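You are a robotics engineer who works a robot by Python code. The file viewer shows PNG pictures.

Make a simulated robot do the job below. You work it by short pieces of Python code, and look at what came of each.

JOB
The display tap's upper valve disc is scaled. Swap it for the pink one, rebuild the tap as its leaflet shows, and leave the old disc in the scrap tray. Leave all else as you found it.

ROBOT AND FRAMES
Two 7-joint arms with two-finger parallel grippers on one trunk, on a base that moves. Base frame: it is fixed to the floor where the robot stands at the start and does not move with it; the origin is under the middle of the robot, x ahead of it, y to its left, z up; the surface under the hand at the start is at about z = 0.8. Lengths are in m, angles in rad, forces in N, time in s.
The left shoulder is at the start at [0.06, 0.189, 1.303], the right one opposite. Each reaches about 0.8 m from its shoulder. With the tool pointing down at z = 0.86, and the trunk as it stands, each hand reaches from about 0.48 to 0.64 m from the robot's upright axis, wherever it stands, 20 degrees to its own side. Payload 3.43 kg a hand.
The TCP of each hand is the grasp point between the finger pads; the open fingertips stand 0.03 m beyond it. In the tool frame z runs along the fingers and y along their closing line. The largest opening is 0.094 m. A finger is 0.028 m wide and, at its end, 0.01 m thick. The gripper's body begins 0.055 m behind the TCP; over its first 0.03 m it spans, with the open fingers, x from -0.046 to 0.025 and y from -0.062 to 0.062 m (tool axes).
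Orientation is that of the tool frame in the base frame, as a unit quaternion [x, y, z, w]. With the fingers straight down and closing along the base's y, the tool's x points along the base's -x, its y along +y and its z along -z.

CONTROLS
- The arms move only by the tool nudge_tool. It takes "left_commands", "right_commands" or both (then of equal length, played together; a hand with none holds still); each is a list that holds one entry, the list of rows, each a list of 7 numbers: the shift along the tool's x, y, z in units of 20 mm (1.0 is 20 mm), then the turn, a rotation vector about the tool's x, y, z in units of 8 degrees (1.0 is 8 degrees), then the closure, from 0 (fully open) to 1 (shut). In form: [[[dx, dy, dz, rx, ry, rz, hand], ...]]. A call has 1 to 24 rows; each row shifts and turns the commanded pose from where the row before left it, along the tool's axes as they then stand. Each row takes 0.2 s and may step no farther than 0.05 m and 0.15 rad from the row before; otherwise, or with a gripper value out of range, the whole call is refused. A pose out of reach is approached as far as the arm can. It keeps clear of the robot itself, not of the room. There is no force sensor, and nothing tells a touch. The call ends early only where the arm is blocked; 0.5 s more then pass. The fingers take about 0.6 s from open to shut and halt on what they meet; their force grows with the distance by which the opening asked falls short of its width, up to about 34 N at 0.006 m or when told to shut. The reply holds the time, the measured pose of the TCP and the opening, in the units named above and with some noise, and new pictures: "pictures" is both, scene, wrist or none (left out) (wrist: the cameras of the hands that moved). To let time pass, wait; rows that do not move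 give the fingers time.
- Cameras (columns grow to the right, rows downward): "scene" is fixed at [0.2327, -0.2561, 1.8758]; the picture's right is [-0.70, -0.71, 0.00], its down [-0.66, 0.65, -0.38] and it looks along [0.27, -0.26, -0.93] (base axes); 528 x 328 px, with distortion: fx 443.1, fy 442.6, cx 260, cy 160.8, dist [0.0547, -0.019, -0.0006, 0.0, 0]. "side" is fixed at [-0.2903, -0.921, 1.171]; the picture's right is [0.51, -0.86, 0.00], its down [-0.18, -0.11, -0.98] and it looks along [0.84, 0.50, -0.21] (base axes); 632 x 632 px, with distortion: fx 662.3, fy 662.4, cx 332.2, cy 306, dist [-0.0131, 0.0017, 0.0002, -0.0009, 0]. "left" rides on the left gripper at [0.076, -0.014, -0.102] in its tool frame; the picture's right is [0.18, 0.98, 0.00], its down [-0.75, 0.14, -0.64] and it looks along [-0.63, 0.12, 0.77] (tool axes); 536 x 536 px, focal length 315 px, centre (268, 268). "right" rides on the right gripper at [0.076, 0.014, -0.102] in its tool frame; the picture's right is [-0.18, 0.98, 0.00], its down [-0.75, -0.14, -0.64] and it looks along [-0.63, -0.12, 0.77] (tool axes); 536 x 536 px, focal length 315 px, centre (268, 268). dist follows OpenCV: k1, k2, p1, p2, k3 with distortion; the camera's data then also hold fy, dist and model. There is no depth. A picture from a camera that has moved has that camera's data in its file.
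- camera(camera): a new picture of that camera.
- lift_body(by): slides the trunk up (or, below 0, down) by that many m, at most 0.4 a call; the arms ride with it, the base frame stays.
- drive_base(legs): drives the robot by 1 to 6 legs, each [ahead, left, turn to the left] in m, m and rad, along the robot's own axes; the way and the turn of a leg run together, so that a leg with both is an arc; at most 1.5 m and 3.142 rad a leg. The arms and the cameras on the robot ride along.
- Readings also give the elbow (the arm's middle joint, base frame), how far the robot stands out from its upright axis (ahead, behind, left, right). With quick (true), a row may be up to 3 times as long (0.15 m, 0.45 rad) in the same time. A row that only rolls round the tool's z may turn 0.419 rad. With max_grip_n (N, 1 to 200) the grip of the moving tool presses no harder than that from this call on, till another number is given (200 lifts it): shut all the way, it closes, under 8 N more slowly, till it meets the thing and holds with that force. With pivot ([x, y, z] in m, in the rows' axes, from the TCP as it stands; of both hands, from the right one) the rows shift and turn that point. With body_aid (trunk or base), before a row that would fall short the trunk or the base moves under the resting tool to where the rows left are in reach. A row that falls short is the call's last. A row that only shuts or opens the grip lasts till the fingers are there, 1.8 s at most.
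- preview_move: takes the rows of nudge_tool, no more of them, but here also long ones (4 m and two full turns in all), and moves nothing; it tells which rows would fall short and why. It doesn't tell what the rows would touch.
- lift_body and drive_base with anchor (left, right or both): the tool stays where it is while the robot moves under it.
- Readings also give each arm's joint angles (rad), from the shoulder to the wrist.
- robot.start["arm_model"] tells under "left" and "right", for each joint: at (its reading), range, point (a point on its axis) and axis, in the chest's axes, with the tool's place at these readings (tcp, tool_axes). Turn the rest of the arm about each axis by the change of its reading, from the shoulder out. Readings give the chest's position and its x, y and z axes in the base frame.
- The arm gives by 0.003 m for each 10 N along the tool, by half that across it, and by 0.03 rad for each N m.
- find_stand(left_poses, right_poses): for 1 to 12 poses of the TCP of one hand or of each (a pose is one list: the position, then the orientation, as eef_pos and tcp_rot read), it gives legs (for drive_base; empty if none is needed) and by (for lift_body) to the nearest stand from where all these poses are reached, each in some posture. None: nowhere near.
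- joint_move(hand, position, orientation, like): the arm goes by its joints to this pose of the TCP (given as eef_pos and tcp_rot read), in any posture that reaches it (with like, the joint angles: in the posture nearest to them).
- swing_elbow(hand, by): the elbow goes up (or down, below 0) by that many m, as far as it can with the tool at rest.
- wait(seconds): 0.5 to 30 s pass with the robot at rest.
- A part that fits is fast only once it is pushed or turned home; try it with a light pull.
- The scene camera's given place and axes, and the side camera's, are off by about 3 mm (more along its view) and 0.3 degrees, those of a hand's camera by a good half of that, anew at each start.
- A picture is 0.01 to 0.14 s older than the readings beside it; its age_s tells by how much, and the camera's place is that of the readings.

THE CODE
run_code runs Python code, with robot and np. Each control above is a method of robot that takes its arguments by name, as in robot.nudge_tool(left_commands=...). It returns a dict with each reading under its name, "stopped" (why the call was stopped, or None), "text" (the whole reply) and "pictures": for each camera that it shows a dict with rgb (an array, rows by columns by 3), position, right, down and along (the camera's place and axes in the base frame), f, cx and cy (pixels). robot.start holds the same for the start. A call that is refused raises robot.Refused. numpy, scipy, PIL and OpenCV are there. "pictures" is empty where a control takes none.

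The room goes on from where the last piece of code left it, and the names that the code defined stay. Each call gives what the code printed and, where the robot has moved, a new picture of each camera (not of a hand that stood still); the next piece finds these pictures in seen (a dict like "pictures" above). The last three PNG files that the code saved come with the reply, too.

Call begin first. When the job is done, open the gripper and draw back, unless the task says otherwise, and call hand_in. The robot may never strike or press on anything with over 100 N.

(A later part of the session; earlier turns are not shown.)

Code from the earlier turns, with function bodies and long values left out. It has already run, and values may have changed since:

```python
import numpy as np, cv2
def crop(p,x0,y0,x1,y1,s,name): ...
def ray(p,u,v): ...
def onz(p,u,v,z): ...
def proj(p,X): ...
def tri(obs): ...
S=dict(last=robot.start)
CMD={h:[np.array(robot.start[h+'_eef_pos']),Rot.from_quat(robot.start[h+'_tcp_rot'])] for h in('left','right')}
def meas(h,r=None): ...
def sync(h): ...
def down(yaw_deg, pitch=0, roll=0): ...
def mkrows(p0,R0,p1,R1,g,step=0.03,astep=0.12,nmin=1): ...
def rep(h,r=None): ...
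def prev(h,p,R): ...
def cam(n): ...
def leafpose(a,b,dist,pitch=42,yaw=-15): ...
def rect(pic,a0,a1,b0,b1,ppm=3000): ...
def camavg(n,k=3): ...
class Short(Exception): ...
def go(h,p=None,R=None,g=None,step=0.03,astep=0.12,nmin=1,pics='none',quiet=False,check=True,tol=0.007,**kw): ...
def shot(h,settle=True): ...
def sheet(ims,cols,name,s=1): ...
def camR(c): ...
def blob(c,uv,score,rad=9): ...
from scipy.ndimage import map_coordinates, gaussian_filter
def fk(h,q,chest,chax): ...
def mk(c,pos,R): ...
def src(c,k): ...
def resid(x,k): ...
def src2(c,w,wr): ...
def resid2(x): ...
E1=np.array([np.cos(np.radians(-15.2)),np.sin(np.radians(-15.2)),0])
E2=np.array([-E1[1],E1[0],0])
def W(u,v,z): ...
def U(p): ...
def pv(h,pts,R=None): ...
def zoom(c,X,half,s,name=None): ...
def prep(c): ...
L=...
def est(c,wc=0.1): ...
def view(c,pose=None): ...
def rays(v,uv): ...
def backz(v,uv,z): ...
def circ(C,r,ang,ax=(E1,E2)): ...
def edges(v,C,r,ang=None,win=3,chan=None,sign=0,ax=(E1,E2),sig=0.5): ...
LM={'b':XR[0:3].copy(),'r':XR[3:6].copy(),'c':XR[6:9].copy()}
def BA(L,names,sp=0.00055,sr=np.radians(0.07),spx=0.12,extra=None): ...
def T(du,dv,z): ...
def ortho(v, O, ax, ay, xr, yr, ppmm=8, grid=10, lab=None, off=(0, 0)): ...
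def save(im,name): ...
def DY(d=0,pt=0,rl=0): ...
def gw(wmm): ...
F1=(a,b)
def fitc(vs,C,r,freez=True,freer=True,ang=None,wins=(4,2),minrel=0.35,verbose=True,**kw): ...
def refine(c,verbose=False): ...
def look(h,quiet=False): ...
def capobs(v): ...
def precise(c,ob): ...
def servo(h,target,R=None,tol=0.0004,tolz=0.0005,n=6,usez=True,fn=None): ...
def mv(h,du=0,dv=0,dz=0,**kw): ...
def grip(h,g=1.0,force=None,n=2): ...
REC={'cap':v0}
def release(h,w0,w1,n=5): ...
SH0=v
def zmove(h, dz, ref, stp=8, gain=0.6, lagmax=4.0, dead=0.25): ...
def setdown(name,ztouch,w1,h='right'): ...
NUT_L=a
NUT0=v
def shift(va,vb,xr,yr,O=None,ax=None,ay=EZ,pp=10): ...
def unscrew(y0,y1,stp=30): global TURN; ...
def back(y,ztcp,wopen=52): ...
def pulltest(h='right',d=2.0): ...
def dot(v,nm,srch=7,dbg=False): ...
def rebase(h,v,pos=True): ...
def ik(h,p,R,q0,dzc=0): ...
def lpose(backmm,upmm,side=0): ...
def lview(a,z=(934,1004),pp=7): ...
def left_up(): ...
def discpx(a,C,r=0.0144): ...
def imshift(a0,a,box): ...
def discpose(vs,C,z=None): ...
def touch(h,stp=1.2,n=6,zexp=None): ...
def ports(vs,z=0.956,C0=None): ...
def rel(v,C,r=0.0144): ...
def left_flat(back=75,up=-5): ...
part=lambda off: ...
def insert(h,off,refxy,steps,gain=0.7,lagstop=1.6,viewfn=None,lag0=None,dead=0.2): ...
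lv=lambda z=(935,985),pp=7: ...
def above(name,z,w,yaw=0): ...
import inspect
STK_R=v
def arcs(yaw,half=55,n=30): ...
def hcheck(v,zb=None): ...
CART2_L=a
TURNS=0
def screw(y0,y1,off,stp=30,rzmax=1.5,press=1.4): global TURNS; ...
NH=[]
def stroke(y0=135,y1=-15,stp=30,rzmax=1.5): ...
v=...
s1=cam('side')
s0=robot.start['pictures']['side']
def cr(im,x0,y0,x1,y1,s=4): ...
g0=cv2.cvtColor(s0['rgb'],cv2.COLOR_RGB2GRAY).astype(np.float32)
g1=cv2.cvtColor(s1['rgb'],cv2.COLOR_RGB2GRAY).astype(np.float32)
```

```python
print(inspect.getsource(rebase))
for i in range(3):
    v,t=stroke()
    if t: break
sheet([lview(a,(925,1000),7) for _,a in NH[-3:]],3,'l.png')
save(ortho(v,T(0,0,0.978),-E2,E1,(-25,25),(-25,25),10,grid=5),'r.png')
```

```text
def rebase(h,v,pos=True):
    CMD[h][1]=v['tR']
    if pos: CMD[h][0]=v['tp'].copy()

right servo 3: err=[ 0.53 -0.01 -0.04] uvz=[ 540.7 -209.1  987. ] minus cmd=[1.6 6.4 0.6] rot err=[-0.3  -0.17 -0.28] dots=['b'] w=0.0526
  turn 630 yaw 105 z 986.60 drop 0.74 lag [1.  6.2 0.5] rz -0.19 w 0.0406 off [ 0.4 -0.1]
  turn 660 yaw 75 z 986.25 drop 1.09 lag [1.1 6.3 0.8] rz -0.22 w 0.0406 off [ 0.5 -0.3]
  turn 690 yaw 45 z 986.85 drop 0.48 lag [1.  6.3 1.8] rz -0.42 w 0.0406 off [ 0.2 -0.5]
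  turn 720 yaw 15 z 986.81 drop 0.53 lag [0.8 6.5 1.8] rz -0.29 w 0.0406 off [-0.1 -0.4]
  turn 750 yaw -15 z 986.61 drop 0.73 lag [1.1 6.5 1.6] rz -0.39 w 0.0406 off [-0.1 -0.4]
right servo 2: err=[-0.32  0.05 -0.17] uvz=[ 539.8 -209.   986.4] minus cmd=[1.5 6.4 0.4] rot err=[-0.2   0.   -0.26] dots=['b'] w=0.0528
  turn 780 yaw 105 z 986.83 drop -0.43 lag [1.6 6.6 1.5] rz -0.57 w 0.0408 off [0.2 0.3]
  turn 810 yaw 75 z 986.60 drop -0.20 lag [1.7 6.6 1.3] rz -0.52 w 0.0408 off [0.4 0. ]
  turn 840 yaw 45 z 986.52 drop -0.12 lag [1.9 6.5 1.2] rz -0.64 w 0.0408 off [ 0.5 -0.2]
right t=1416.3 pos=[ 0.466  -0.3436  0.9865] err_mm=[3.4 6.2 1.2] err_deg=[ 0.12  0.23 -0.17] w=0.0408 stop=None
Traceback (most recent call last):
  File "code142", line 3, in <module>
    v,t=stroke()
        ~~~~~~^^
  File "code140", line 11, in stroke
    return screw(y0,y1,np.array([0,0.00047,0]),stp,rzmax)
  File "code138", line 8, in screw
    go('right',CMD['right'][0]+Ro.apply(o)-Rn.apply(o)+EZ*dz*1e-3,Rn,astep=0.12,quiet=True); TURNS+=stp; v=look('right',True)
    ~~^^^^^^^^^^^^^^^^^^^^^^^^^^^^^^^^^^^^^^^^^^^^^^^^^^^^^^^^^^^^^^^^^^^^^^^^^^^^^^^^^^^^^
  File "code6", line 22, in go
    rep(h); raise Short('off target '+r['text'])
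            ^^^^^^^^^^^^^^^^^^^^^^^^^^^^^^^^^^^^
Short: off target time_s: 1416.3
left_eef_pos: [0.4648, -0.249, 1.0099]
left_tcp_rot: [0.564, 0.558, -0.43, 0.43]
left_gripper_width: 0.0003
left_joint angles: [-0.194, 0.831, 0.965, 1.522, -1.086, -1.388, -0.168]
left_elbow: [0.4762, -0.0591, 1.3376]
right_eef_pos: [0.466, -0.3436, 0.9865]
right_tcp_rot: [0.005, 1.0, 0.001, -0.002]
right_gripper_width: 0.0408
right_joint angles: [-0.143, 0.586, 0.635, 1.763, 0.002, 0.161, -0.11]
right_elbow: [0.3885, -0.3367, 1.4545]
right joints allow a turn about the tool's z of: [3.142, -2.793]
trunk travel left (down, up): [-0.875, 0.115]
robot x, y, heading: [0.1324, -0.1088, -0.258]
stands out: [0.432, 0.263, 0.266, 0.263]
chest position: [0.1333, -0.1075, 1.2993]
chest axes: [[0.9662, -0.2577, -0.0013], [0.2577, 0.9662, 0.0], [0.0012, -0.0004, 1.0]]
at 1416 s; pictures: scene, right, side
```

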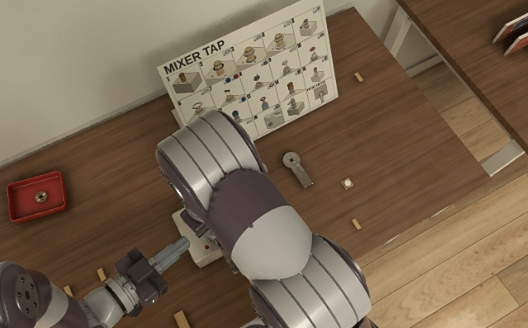

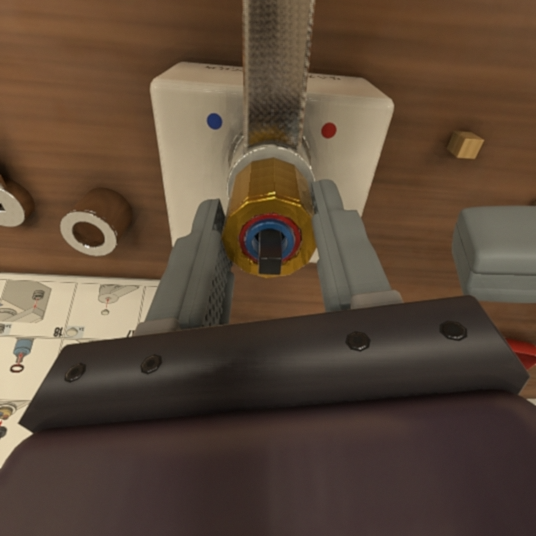

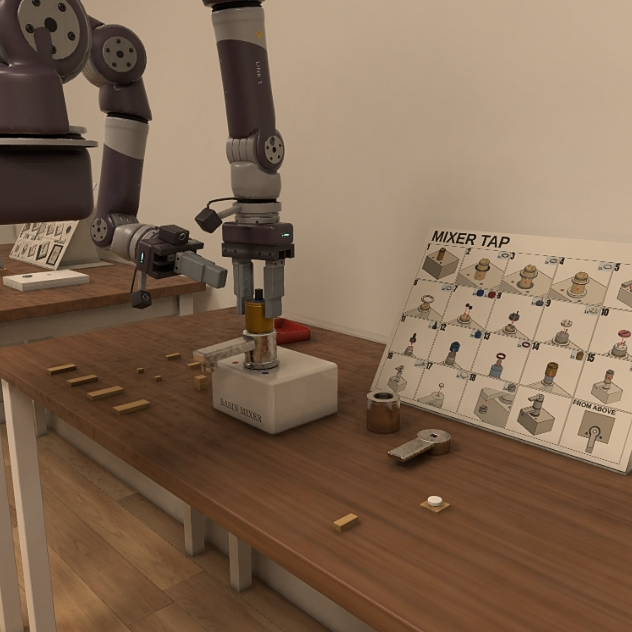

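```python
TURNS=870
def stroke(y0=135,y1=-15,stp=30,rzmax=1.5):
    v=look('right',True); lag=(v['tp']-CMD['right'][0])[2]*1000
    if lag>0.6: mv('right',0,0,lag-0.2,step=0.002,tol=0.012)
    z=v['tp'][2]
    release('right',40,53,3)
    rebase('right',look('right',True))
    go('right',R=DY(y0),astep=0.14,quiet=True)
    v=servo('right',T(0,0,z),fn=part(np.array([0,0.00047,0])),tolz=0.0007,n=4)
    a=look('left',True); NH.append((TURNS,a))
    grip('right',1.0,34,4)
    return screw(y0,y1,np.array([0,0.00047,0]),stp,rzmax)
for i in range(3):
    v,t=stroke()
    if t: break
sheet([lview(a,(925,1000),7) for _,a in NH[-3:]],3,'l.png')
save(ortho(v,T(0,0,0.978),-E2,E1,(-25,25),(-25,25),10,grid=5),'r.png')
```

```text
right servo 0: err=[ 0.   -0.22  0.24] uvz=[ 540.1 -209.3  986.8] minus cmd=[-1.6  0.6 -0.5] rot err=[-0.03  0.19  0.16] dots=['b'] w=0.0527
  turn 900 yaw 105 z 986.41 drop 0.46 lag [-1.6  0.6  0.4] rz -0.05 w 0.0407 off [ 0.5 -0.1]
  turn 930 yaw 75 z 985.73 drop 1.13 lag [-1.6  0.7  0.4] rz -0.02 w 0.0407 off [ 0.4 -0.2]
  turn 960 yaw 45 z 986.51 drop 0.35 lag [-2.   0.7  1.9] rz 0.13 w 0.0407 off [-0.  -0.5]
  turn 990 yaw 15 z 986.09 drop 0.77 lag [-2.   0.8  1.5] rz 0.25 w 0.0407 off [-0.3 -0.5]
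  turn 1020 yaw -15 z 985.87 drop 0.99 lag [-1.9  1.   1.2] rz -0.06 w 0.0407 off [-0.4 -0.3]
right servo 3: err=[-0.18 -0.43  0.5 ] uvz=[ 540.  -209.5  986.3] minus cmd=[-0.5  1.3 -0.2] rot err=[-0.13 -0.11 -0.21] dots=['b'] w=0.0528
  turn 1050 yaw 105 z 985.92 drop 0.57 lag [-0.5  1.5  0.4] rz -0.08 w 0.0408 off [ 0.3 -0.1]
  turn 1080 yaw 75 z 985.10 drop 1.40 lag [-0.3  1.8  0.3] rz 0.07 w 0.0408 off [ 0.5 -0. ]
  turn 1110 yaw 45 z 985.73 drop 0.76 lag [-0.5  1.7  1.7] rz -0.22 w 0.0408 off [ 0.2 -0.4]
  turn 1140 yaw 15 z 985.19 drop 1.30 lag [-0.5  1.8  1.2] rz -0.08 w 0.0408 off [ 0.  -0.4]
  turn 1170 yaw -15 z 984.70 drop 1.80 lag [-0.3  1.9  0.7] rz 0.03 w 0.0408 off [-0.1 -0.3]
right servo 3: err=[-0.41  0.4  -0.26] uvz=[ 539.7 -208.7  984.3] minus cmd=[-1.   1.  -1.5] rot err=[-0.19  0.02  0.01] dots=['b'] w=0.053
  turn 1200 yaw 105 z 984.19 drop 0.24 lag [-0.6  1.   0.3] rz 0.34 w 0.0406 off [0.4 0.4]
  turn 1230 yaw 75 z 983.75 drop 0.68 lag [-0.5  1.   0.6] rz -0.11 w 0.0406 off [0.6 0.2]
  turn 1260 yaw 45 z 984.06 drop 0.37 lag [-0.4  1.1  1.5] rz 0.02 w 0.0406 off [0.5 0.1]
  turn 1290 yaw 15 z 983.53 drop 0.90 lag [-0.2  0.9  0.9] rz -0.11 w 0.0406 off [ 0.5 -0.2]
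  turn 1320 yaw -15 z 983.17 drop 1.26 lag [-0.2  0.6  0.9] rz 0.13 w 0.0406 off [ 0.3 -0.5]
at 1477 s; pictures: scene, right, side, l.png, r.png
```

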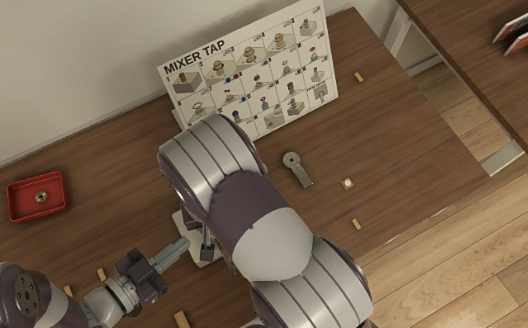

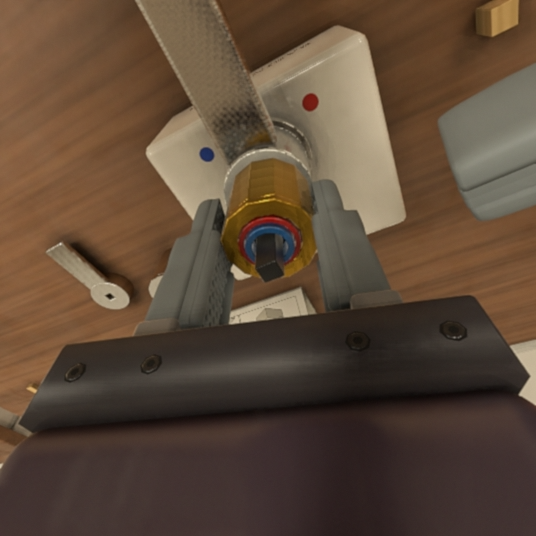

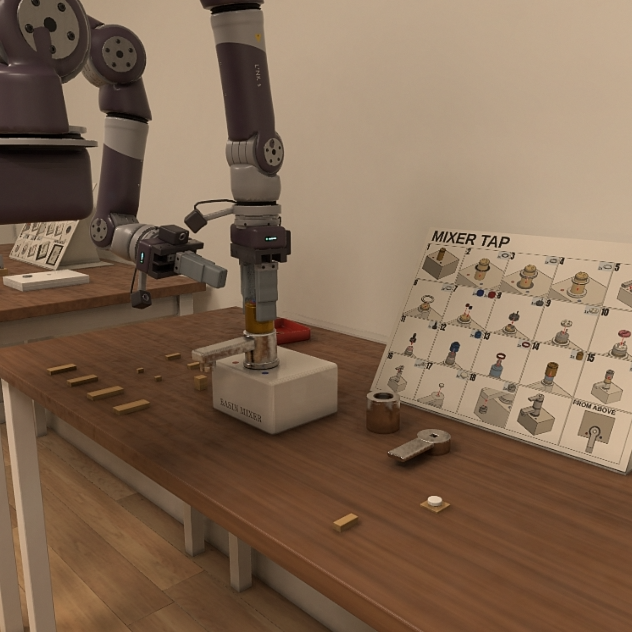

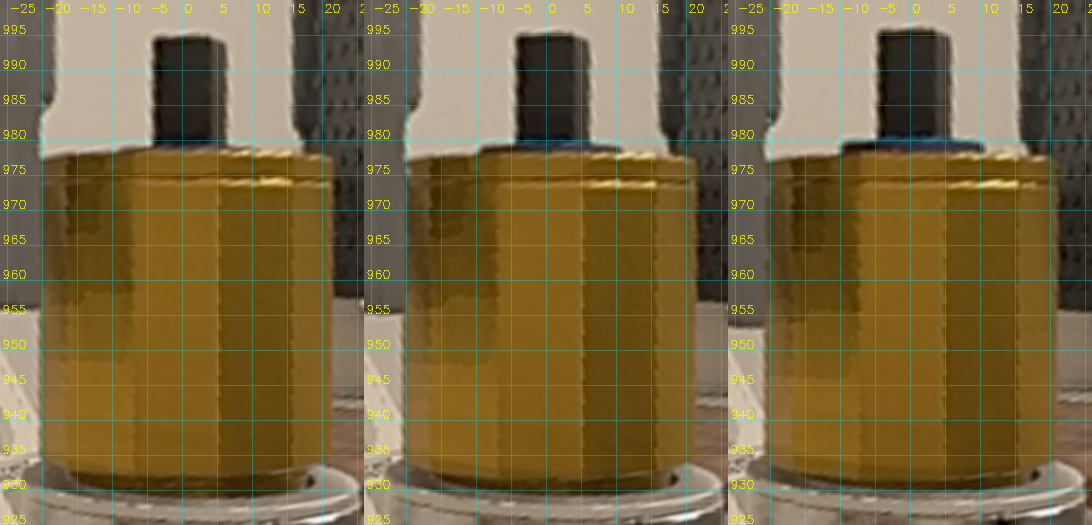

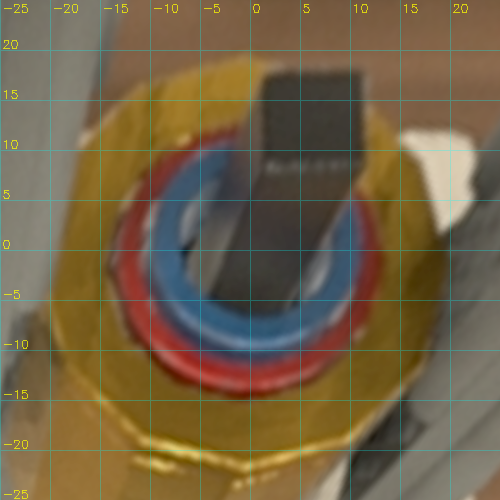

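```python
v,t=stroke(stp=10,rzmax=0.9)
print(t)
save(ortho(v,T(0,0,0.977),-E2,E1,(-25,25),(-25,25),10,grid=5),'r.png')
```

```text
right servo 3: err=[-0.65  0.15  1.2 ] uvz=[ 539.5 -208.9  984.3] minus cmd=[-1.3  1.1  1.4] rot err=[-0.21  0.26  0.2 ] dots=['b'] w=0.0528
  turn 1330 yaw 125 z 983.87 drop 0.17 lag [-1.   1.5  0.9] rz 0.21 w 0.041 off [-0.   0.7]
  turn 1340 yaw 115 z 983.90 drop 0.14 lag [-1.   1.6  1.3] rz 0.32 w 0.041 off [0.1 0.8]
  turn 1350 yaw 105 z 983.42 drop 0.62 lag [-0.7  1.5  0.8] rz 0.32 w 0.041 off [0.4 0.7]
  turn 1360 yaw 95 z 983.54 drop 0.49 lag [-0.7  1.5  1.3] rz 0.39 w 0.041 off [0.4 0.5]
  turn 1370 yaw 85 z 983.59 drop 0.45 lag [-0.7  1.6  1.4] rz 0.10 w 0.041 off [0.4 0.6]
  turn 1380 yaw 75 z 983.73 drop 0.31 lag [-0.5  1.5  1.5] rz 0.01 w 0.041 off [0.6 0.4]
  turn 1390 yaw 65 z 983.28 drop 0.76 lag [-0.4  1.6  1.1] rz 0.16 w 0.041 off [0.6 0.4]
  turn 1400 yaw 55 z 983.41 drop 0.63 lag [-0.3  1.5  1.2] rz 0.30 w 0.041 off [0.7 0.2]
  turn 1410 yaw 45 z 983.55 drop 0.49 lag [-0.3  1.4  1.3] rz 0.13 w 0.041 off [0.7 0.1]
  turn 1420 yaw 35 z 983.39 drop 0.65 lag [-0.   1.3  1.2] rz 0.24 w 0.041 off [ 0.9 -0. ]
  turn 1430 yaw 25 z 983.51 drop 0.53 lag [0.1 1.4 1.3] rz 0.13 w 0.041 off [ 0.9 -0. ]
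  turn 1440 yaw 15 z 983.30 drop 0.74 lag [0.  1.3 1.1] rz 0.44 w 0.041 off [ 0.8 -0.2]
  turn 1450 yaw 5 z 983.40 drop 0.64 lag [-0.   1.1  1.2] rz 0.37 w 0.041 off [ 0.6 -0.3]
  turn 1460 yaw -5 z 983.42 drop 0.62 lag [0.1 1.  1.2] rz 0.41 w 0.041 off [ 0.7 -0.5]
  turn 1470 yaw -15 z 983.37 drop 0.67 lag [0.3 0.9 1.2] rz 0.55 w 0.041 off [ 0.8 -0.6]
False
at 1508 s; pictures: scene, side, r.png
```

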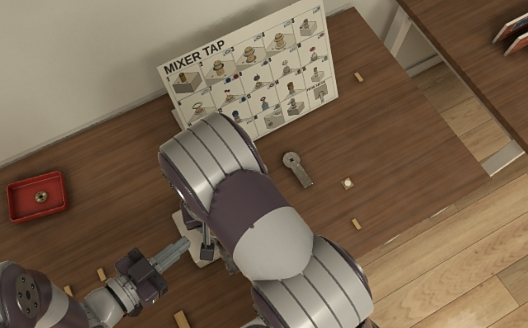

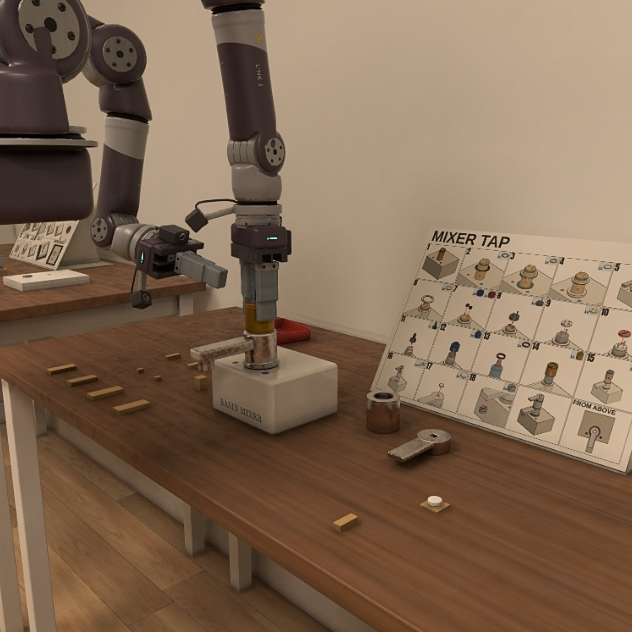

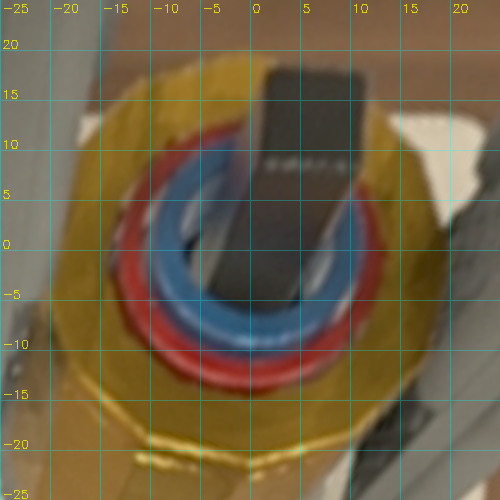

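```python
v,t=stroke(stp=10,rzmax=0.9)
print(t)
save(ortho(v,T(0,0,0.977),-E2,E1,(-25,25),(-25,25),10,grid=5),'r.png')
sheet([lview(NUT_L,(925,1000),7)]+[lview(a,(925,1000),7) for _,a in NH[-2:]],3,'l.png')
```

```text
right servo 1: err=[-0.26  0.1  -0.49] uvz=[ 539.9 -209.   982.9] minus cmd=[-1.3  0.4  0.4] rot err=[-0.29 -0.11 -0.27] dots=['b'] w=0.0529
  turn 1480 yaw 125 z 983.15 drop -0.44 lag [-1.2  0.4  1.5] rz 0.01 w 0.041 off [0.3 0.4]
  turn 1490 yaw 115 z 982.71 drop -0.00 lag [-1.3  0.5  1. ] rz -0.09 w 0.041 off [0.2 0.4]
  turn 1500 yaw 105 z 982.77 drop -0.06 lag [-1.2  0.5  1.1] rz 0.20 w 0.041 off [0.3 0.3]
  turn 1510 yaw 95 z 983.03 drop -0.32 lag [-1.2  0.5  1.3] rz 0.41 w 0.041 off [0.4 0.3]
  turn 1520 yaw 85 z 983.21 drop -0.50 lag [-1.   0.4  1.5] rz 0.10 w 0.041 off [0.5 0.1]
  turn 1530 yaw 75 z 983.34 drop -0.63 lag [-1.   0.4  1.7] rz 0.12 w 0.0408 off [0.5 0. ]
  turn 1540 yaw 65 z 983.55 drop -0.84 lag [-0.9  0.6  1.9] rz 0.05 w 0.0412 off [0.6 0.1]
  turn 1550 yaw 55 z 984.38 drop -1.67 lag [-0.9  0.6  2.7] rz 0.37 w 0.0412 off [0.5 0. ]
  turn 1560 yaw 45 z 983.96 drop -1.25 lag [-0.2  1.3  2.3] rz 0.57 w 0.042 off [1.2 0.6]
  turn 1570 yaw 35 z 983.86 drop -1.14 lag [0.9 1.9 2.2] rz -0.19 w 0.0417 off [2.3 1.2]
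  turn 1580 yaw 25 z 983.42 drop -0.71 lag [0.7 1.2 1.7] rz 0.90 w 0.0407 off [1.9 0.5]
True
at 1535 s; pictures: scene, right, side, r.png, l.png
```

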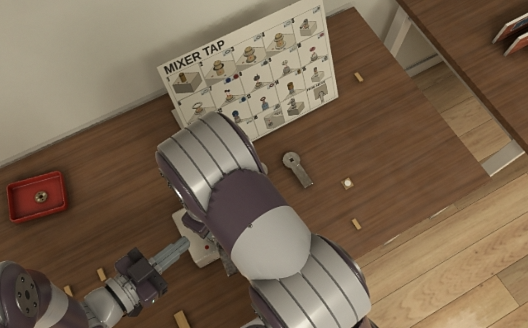

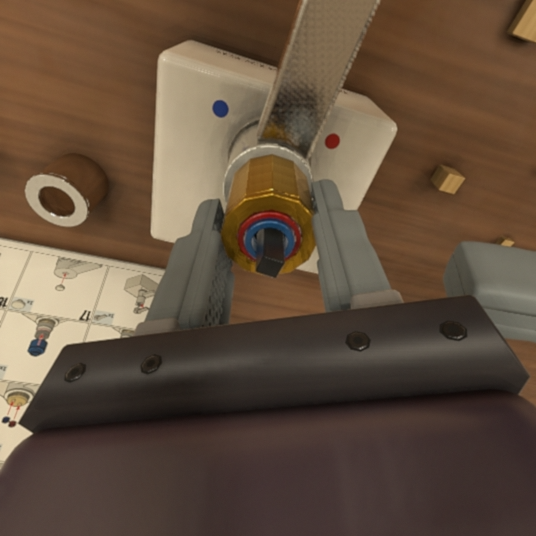

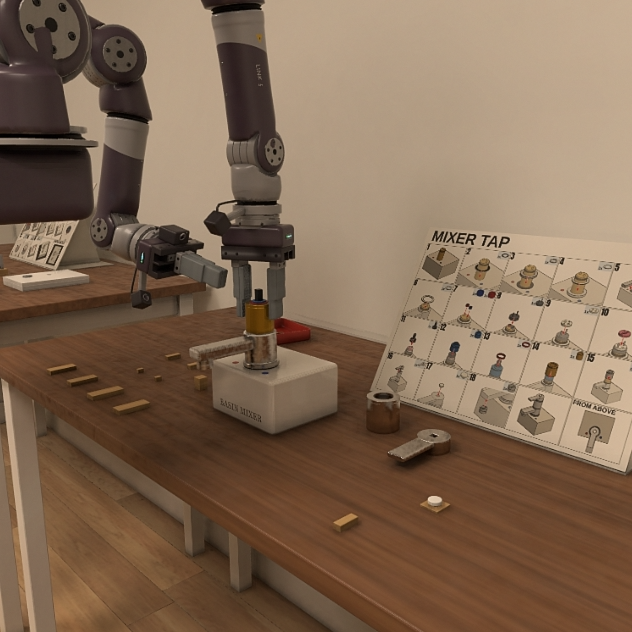

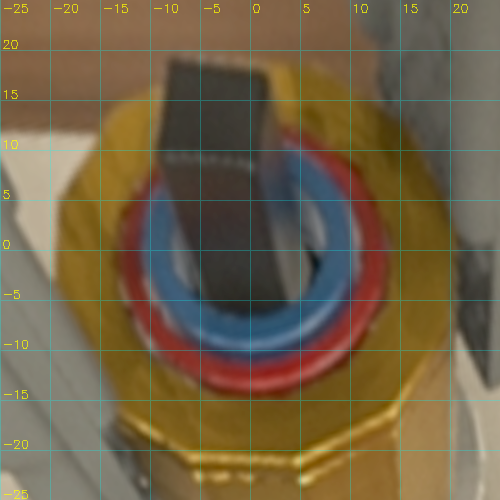

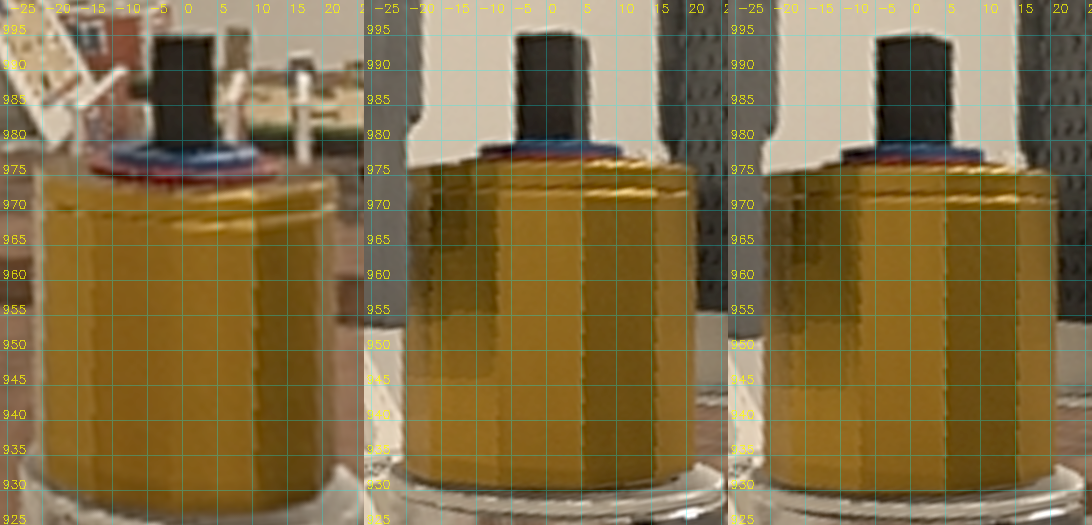

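```python
mv('right',0,0,1.5,step=0.002)
release('right',40,54,4)
rebase('right',look('right',True))
mv('right',0,0,55,step=0.012)
go('right',R=DY(0),quiet=True)
c=shot('right'); v0=look('right')
s1=cam('side')
sheet([cr(s0['rgb'],175,300,350,440),cr(s1['rgb'],175,300,350,440)],2,'s.png')
print(c.keys())
```

```text
right: uvz=[ 541.  -208.8 1038.8] rel tap=[1.19 0.61] minus cmd=[-0.6  0.5 -0.1] rot err=[ 0.1  -0.02 -0.02] dots=['b', 'r'] w=0.0538
dict_keys(['position', 'right', 'down', 'along', 'f', 'cx', 'cy', 'age_s', 'rgb', 'p', 'R', 'cp', 'cR', 'q', 'w', 'chest', 'chax', 'h'])
at 1542 s; pictures: scene, right, side, s.png
```

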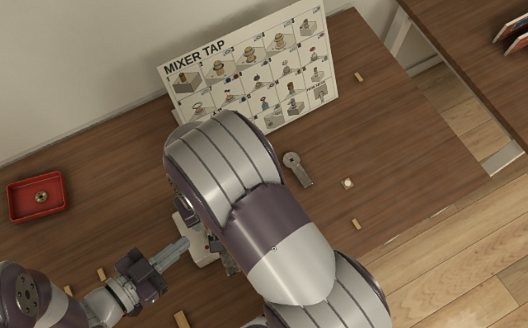

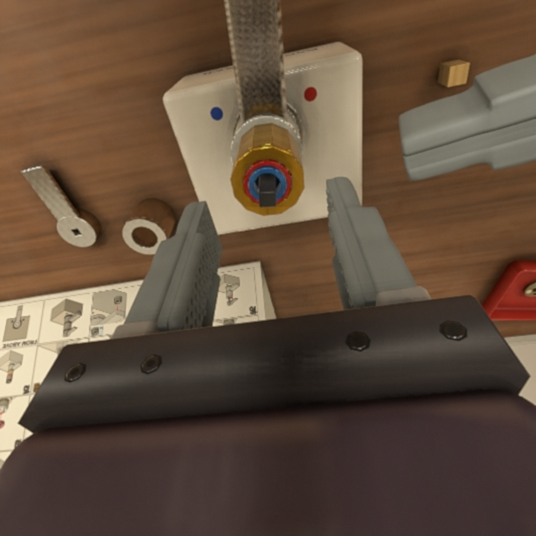

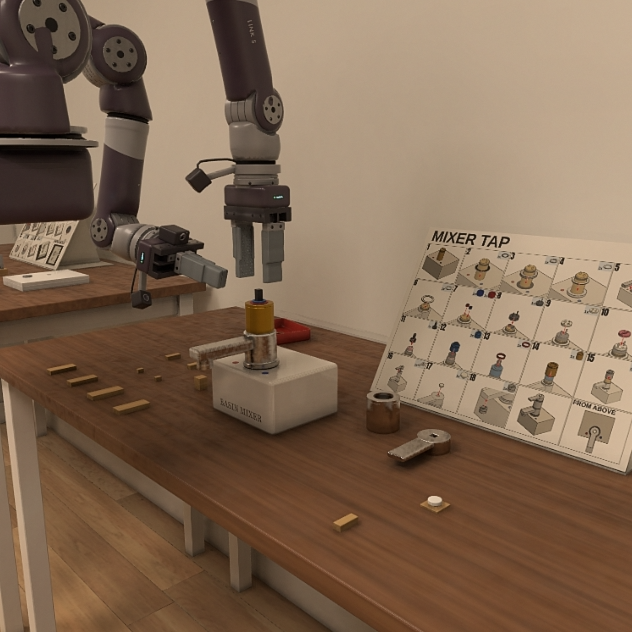

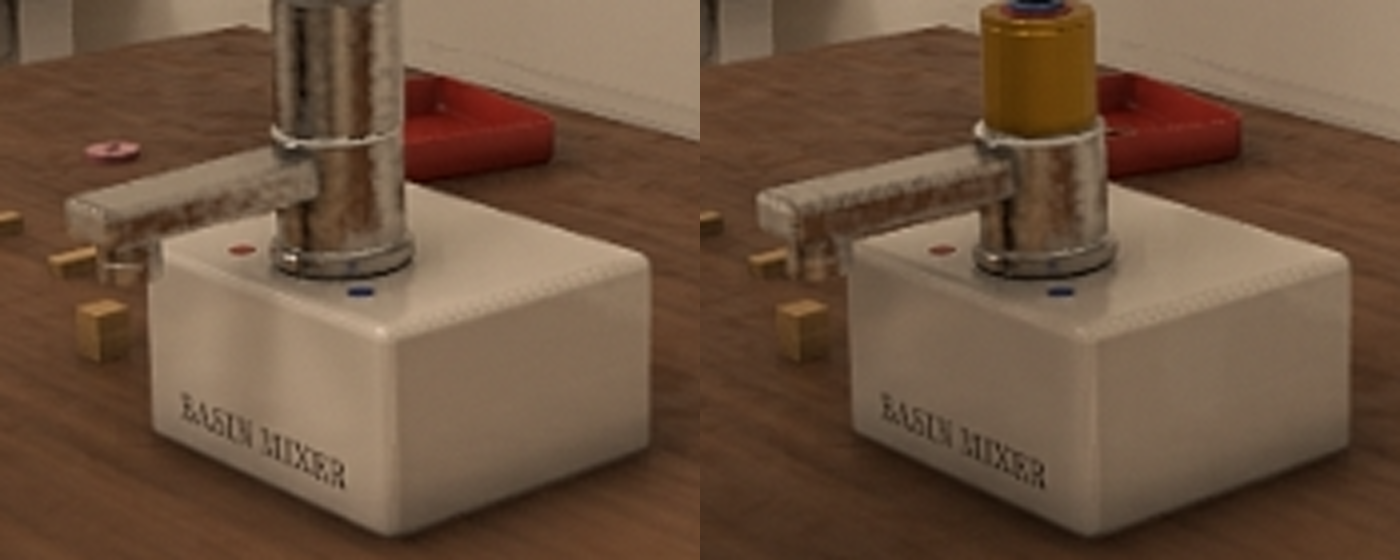

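```python
ims=[ortho(x,T(0,0,0.925),-E2,E1,(-45,45),(-125,30),5,grid=10) for x in (STK_R,v0)]
sheet(ims,2,'r.png')
a=look('left'); sheet([lview(CART2_L,(875,1000),6),lview(a,(875,1000),6)],2,'l.png')
fitc([v0],T(0,0,0.979),0.0103,freez=False,wins=(2,1.5))
save(ortho(v0,T(0,0,0.976),-E2,E1,(-28,28),(-40,28),10,grid=5),'t.png')
```

```text
left: uvz=[ 514.6 -119.  1011.4] rel tap=[-25.23  90.44] minus cmd=[-1.  -1.1  1.3] rot err=[ 0.17 -0.26  0.06] dots=[] w=0.0003
circle [ 539.13 -209.38  979.  ] rel tap [-0.67  0.02] r 10.62 mad 0.11 n 34
at 1542 s; pictures: scene, side, r.png, l.png, t.png
```

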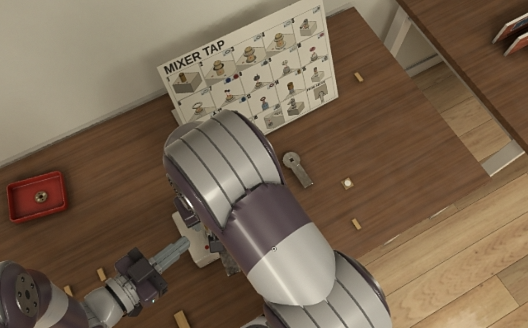

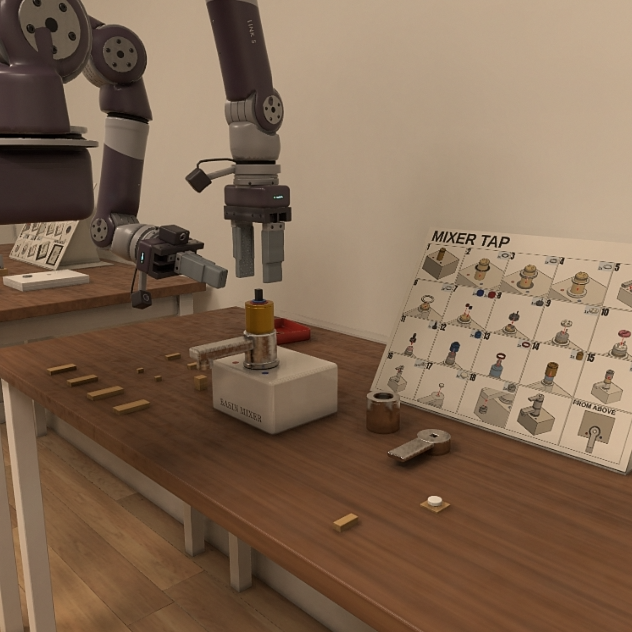

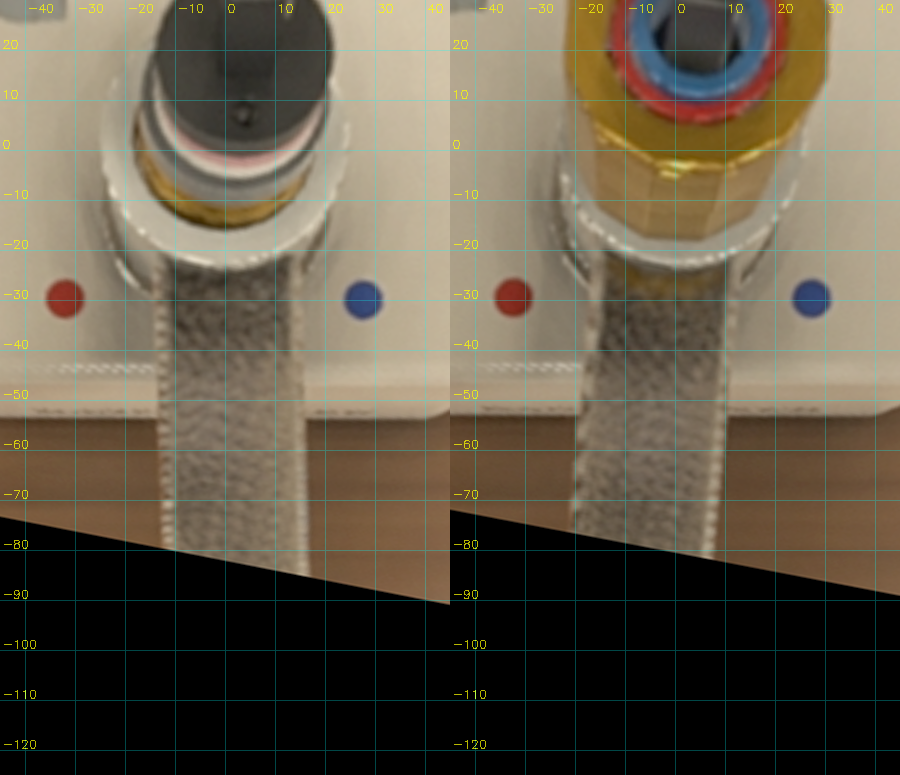

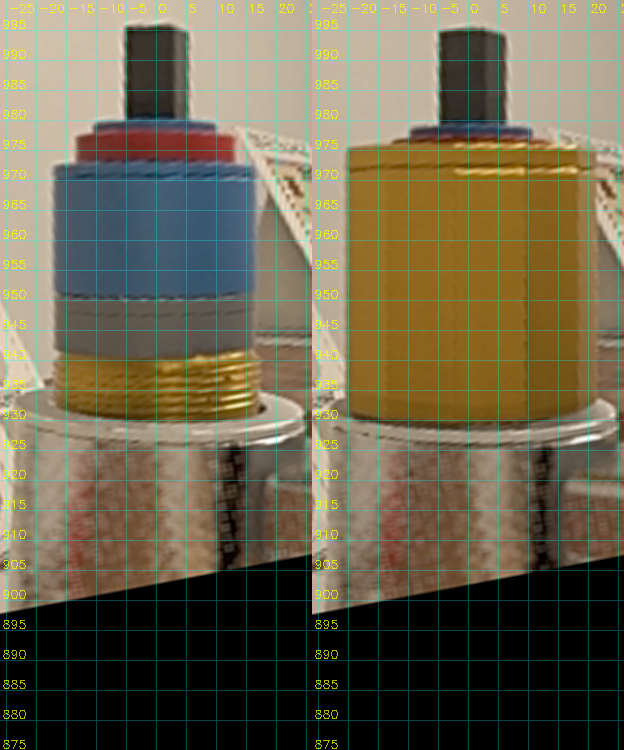

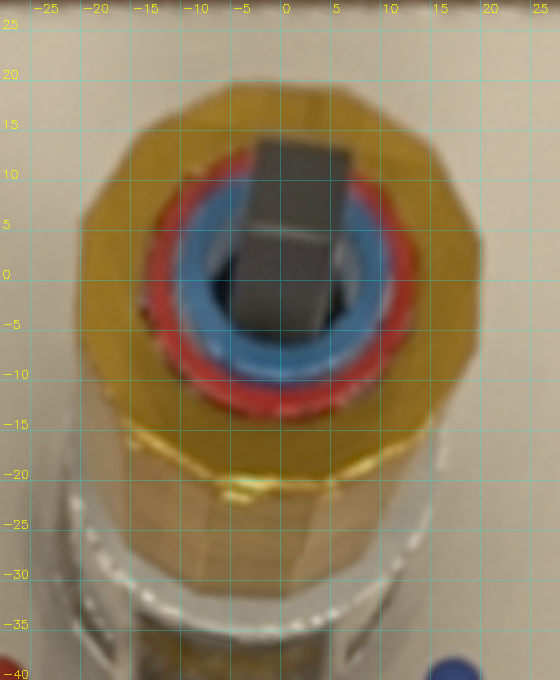

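```python
def isview(x): return isinstance(x,dict) and 'rgb' in x
for k,x in REC.items(): print(k,type(x), isview(x), (np.round(U(x['tp'])*1000,1), np.round(np.degrees((x['tR']*DY().inv()).as_rotvec()),1)) if isview(x) and 'tp' in x else '')
for n in ['NUT0','SH0','LEV0']:
    x=globals()[n]; print(n,type(x),isview(x),(np.round(U(x['tp'])*1000,1), np.round(np.degrees((x['tR']*DY().inv()).as_rotvec()),1)) if isview(x) and 'tp' in x else '')
print(LM, [U(x) for x in LM.values()])
```

```text
cap <class 'dict'> True (array([ 539.9, -208.4, 1031.2]), array([ 0. ,  0.3, -0. ]))
lever <class 'dict'> True (array([ 540.4, -209.7, 1014.3]), array([ 0.1, -0.1,  0. ]))
lever_up <class 'tuple'> False 
shroud <class 'dict'> True (array([ 539.6, -209.7,  987.7]), array([-0.1,  0.2,  0. ]))
nut <class 'dict'> True (array([ 539.5, -209.8,  981.8]), array([  0.1,   0.3, -14.8]))
nut_up <class 'tuple'> False 
ring <class 'dict'> True (array([ 538.9, -208.8, 1003.1]), array([ 0.2, -0. ,  0.1]))
housing <class 'dict'> True (array([ 540.5, -209.6,  983.7]), array([0.2, 0. , 0.1]))
housing2 <class 'dict'> True (array([ 539.5, -209.9,  990.6]), array([  0.2,  -0.2, 104.9]))
stem <class 'dict'> True (array([ 540.7, -209.5, 1001.4]), array([0.2, 0.3, 1.4]))
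stem_up <class 'tuple'> False 
old <class 'dict'> True (array([ 539.8, -208.6,  987.4]), array([0.3, 0.3, 2.3]))
old_up <class 'tuple'> False 
NUT0 <class 'dict'> True (array([ 539.8, -209.3, 1039.1]), array([ 0.1,  0.3, -0. ]))
SH0 <class 'dict'> True (array([ 539.6, -209.8, 1044.8]), array([0. , 0.3, 0.1]))
LEV0 <class 'dict'> True (array([ 540. , -209.3, 1049.3]), array([ 0. , -0.1,  0. ]))
{'b': array([ 0.4372, -0.373 ,  0.8805]), 'r': array([ 0.4563, -0.3037,  0.8805]), 'c': array([ 0.4659, -0.3435,  1.006 ])} [array([ 0.5197, -0.2453,  0.8805]), array([ 0.52  , -0.1734,  0.8805]), array([ 0.5396, -0.2094,  1.006 ])]
at 1542 s; pictures: none, as the robot has not moved
```

```python
ims=[ortho(x,T(0,0,0.921),-E2,E1,(-30,30),(-95,-10),5,grid=10) for x in (SH0,NUT0,REC['ring'],STK_R,v0)]
sheet(ims,5,'r.png')
def spout(v,z=0.921):
    o=ortho(v,T(0,0,z),-E2,E1,(-30,30),(-80,-25),10,grid=0).astype(float)
    res=[]
    for y in range(-58,-76,-2):
        row=o[int((-25-y)*10)-5:int((-25-y)*10)+5].mean(0); s=(row[:,0]-row[:,2])/(row.sum(1)+1)
        s=gaussian_filter(s,3); d=np.gradient(s); i=d[:300].argmin(); j=300+d[300:].argmax()
        res.append((y,(i+j)/20-30,(j-i)/10))
    res=np.array(res); ang=np.degrees(np.arctan2(res[:,1],-res[:,0]))
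    return np.round(np.median(ang),2),np.round(np.median(res[:,2]),1)
for x in (SH0,NUT0,STK_R,v0): print(spout(x))
```

```text
(np.float64(-0.14), np.float64(30.3))
(np.float64(-0.16), np.float64(30.0))
(np.float64(1.77), np.float64(30.2))
(np.float64(-4.68), np.float64(30.4))
at 1542 s; pictures: r.png
```

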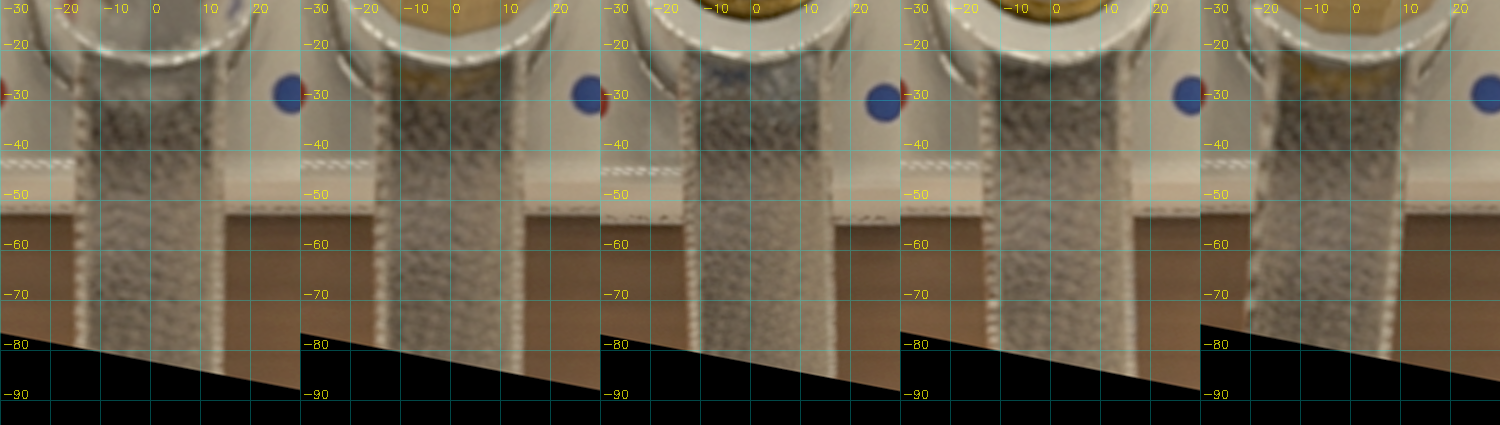

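```python
ims=[ortho(x,T(0,0,0.976),-E2,E1,(-26,26),(-42,26),11,grid=5) for x in (NUT0,v0)]
sheet(ims,2,'r.png')
for x in (NUT0,v0):
    A,_=fitc([x],T(0,0,0.976),0.0207,freez=False,freer=True,wins=(2,1.5),ang=np.radians(np.arange(-110,111,3)))
    B,_=fitc([x],T(0,0,0.979),0.0103,freez=False,freer=False,wins=(2,1.5),ang=np.radians(np.r_[np.arange(40,321,5)]))
    Cc,_=fitc([x],T(0,0,0.931),0.0238,freez=False,freer=False,wins=(2,1.5),ang=np.radians(np.arange(130,231,4)))
ims=[lview(x,(922,1000),9) for x in (NH[-2][1],NH[-1][1],a)]
sheet(ims,3,'l.png')
```

```text
circle [ 539.38 -209.15  976.  ] rel tap [-0.42  0.25] r 20.48 mad 0.17 n 74
circle [ 539.44 -209.75  979.  ] rel tap [-0.36 -0.35] r 10.3 mad 0.11 n 40
circle [ 538.29 -209.42  931.  ] rel tap [-1.51 -0.02] r 23.8 mad 0.1 n 25
circle [ 539.12 -209.22  976.  ] rel tap [-0.68  0.18] r 20.45 mad 0.2 n 73
circle [ 538.92 -209.79  979.  ] rel tap [-0.88 -0.39] r 10.3 mad 0.1 n 44
circle [ 539.04 -210.1   931.  ] rel tap [-0.76 -0.7 ] r 23.8 mad 0.13 n 25
at 1542 s; pictures: r.png, l.png
```

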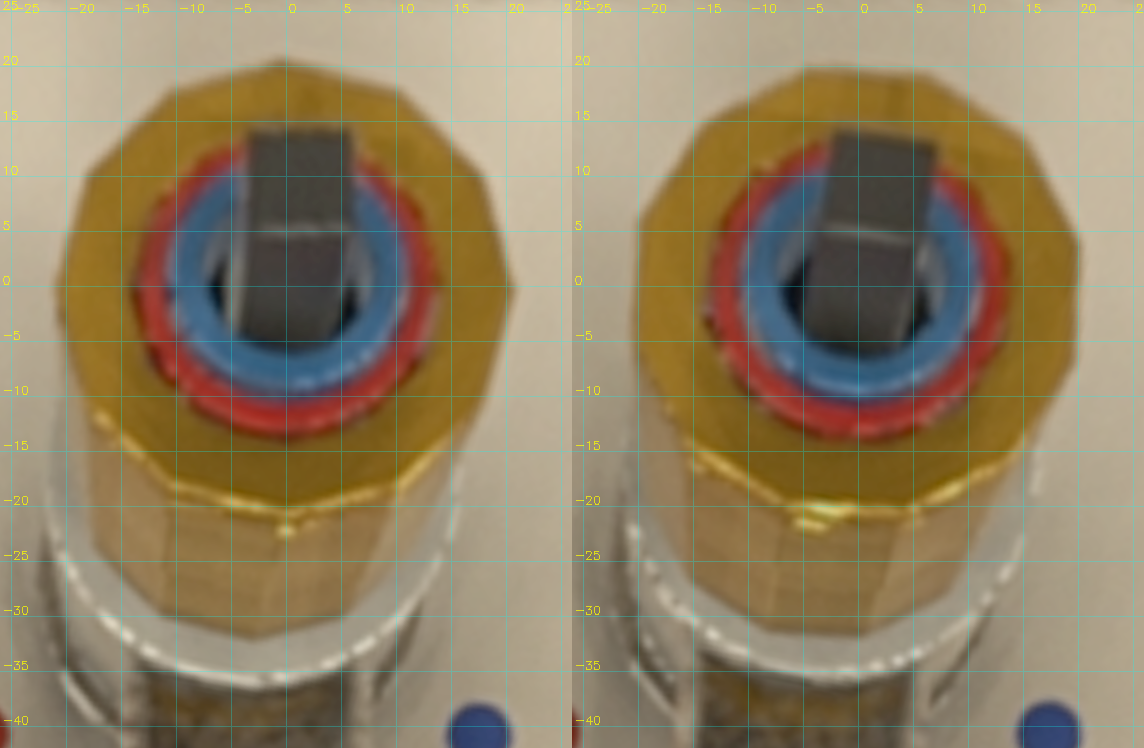

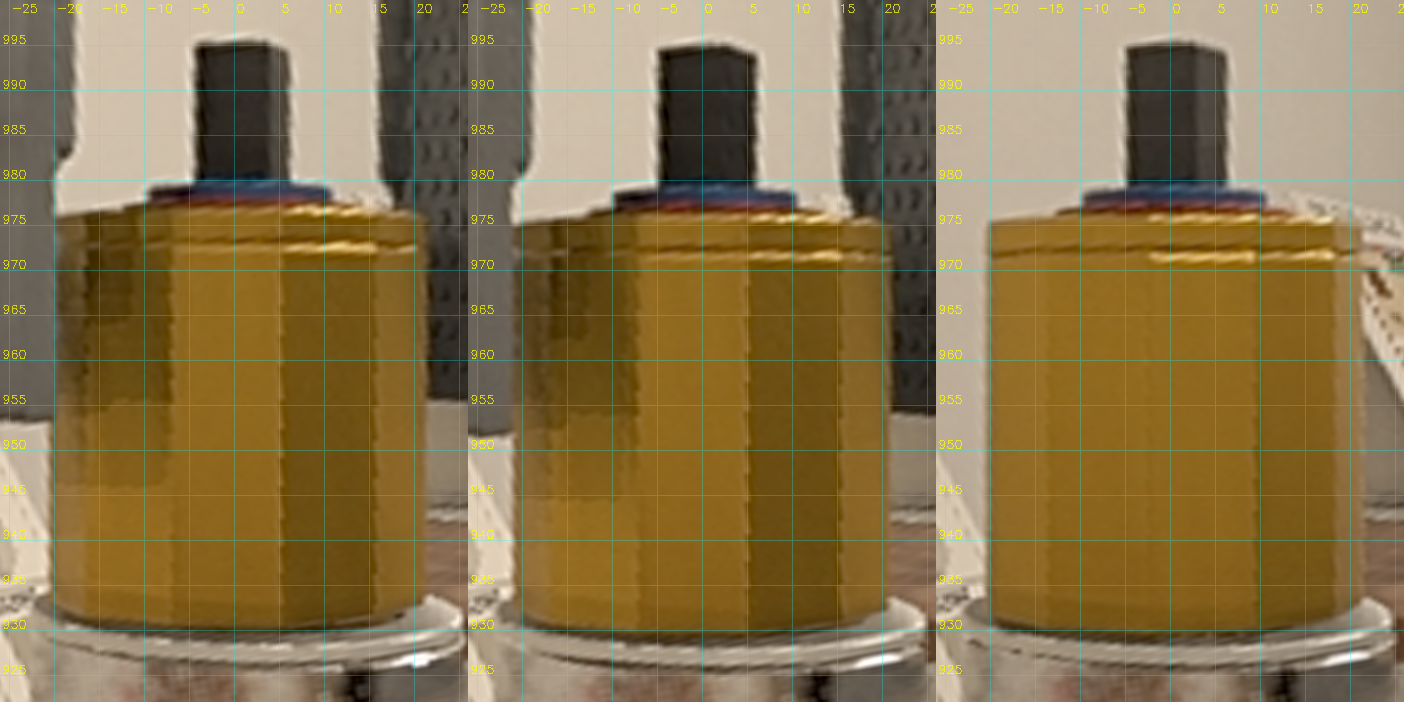

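```python
import os
print([ (f,os.path.getsize(f)) for f in os.listdir('.') if f.endswith('.png')])
print(os.getcwd())
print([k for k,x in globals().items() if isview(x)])
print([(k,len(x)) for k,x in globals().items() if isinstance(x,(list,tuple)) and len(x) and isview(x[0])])
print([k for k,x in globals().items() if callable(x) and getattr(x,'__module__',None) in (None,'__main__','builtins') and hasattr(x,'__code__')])
```

```text
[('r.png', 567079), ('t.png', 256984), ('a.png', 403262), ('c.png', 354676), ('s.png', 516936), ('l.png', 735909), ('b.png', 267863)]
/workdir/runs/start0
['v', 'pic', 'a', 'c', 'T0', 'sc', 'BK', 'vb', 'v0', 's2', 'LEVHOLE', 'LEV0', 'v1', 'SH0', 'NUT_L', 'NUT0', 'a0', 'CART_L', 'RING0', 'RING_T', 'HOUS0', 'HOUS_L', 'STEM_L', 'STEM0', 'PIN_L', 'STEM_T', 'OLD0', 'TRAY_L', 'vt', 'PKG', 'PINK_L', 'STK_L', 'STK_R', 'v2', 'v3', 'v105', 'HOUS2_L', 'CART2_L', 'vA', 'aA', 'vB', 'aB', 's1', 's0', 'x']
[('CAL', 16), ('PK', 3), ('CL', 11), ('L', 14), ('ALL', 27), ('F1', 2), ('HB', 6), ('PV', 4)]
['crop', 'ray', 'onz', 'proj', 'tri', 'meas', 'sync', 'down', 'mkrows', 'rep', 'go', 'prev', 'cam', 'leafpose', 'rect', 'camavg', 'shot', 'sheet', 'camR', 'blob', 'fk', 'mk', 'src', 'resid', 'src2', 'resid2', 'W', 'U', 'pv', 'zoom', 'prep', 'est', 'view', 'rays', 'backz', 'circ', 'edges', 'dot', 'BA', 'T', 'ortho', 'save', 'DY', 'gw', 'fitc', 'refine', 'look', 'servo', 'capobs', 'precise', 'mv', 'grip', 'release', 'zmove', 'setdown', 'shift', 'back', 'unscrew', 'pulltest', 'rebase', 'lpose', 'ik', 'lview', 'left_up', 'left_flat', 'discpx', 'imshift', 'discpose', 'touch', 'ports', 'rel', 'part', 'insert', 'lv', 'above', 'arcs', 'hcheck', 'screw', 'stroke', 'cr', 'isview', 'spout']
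at 1542 s; pictures: none, as the robot has not moved
```

```python
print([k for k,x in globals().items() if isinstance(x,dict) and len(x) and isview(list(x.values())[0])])
sheet([cv2.resize(x['rgb'],(268,268)) for x in L]+[cv2.resize(x['rgb'],(268,268)) for x in F1],4,'a.png')
```

```text
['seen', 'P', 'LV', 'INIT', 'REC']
at 1542 s; pictures: a.png
```

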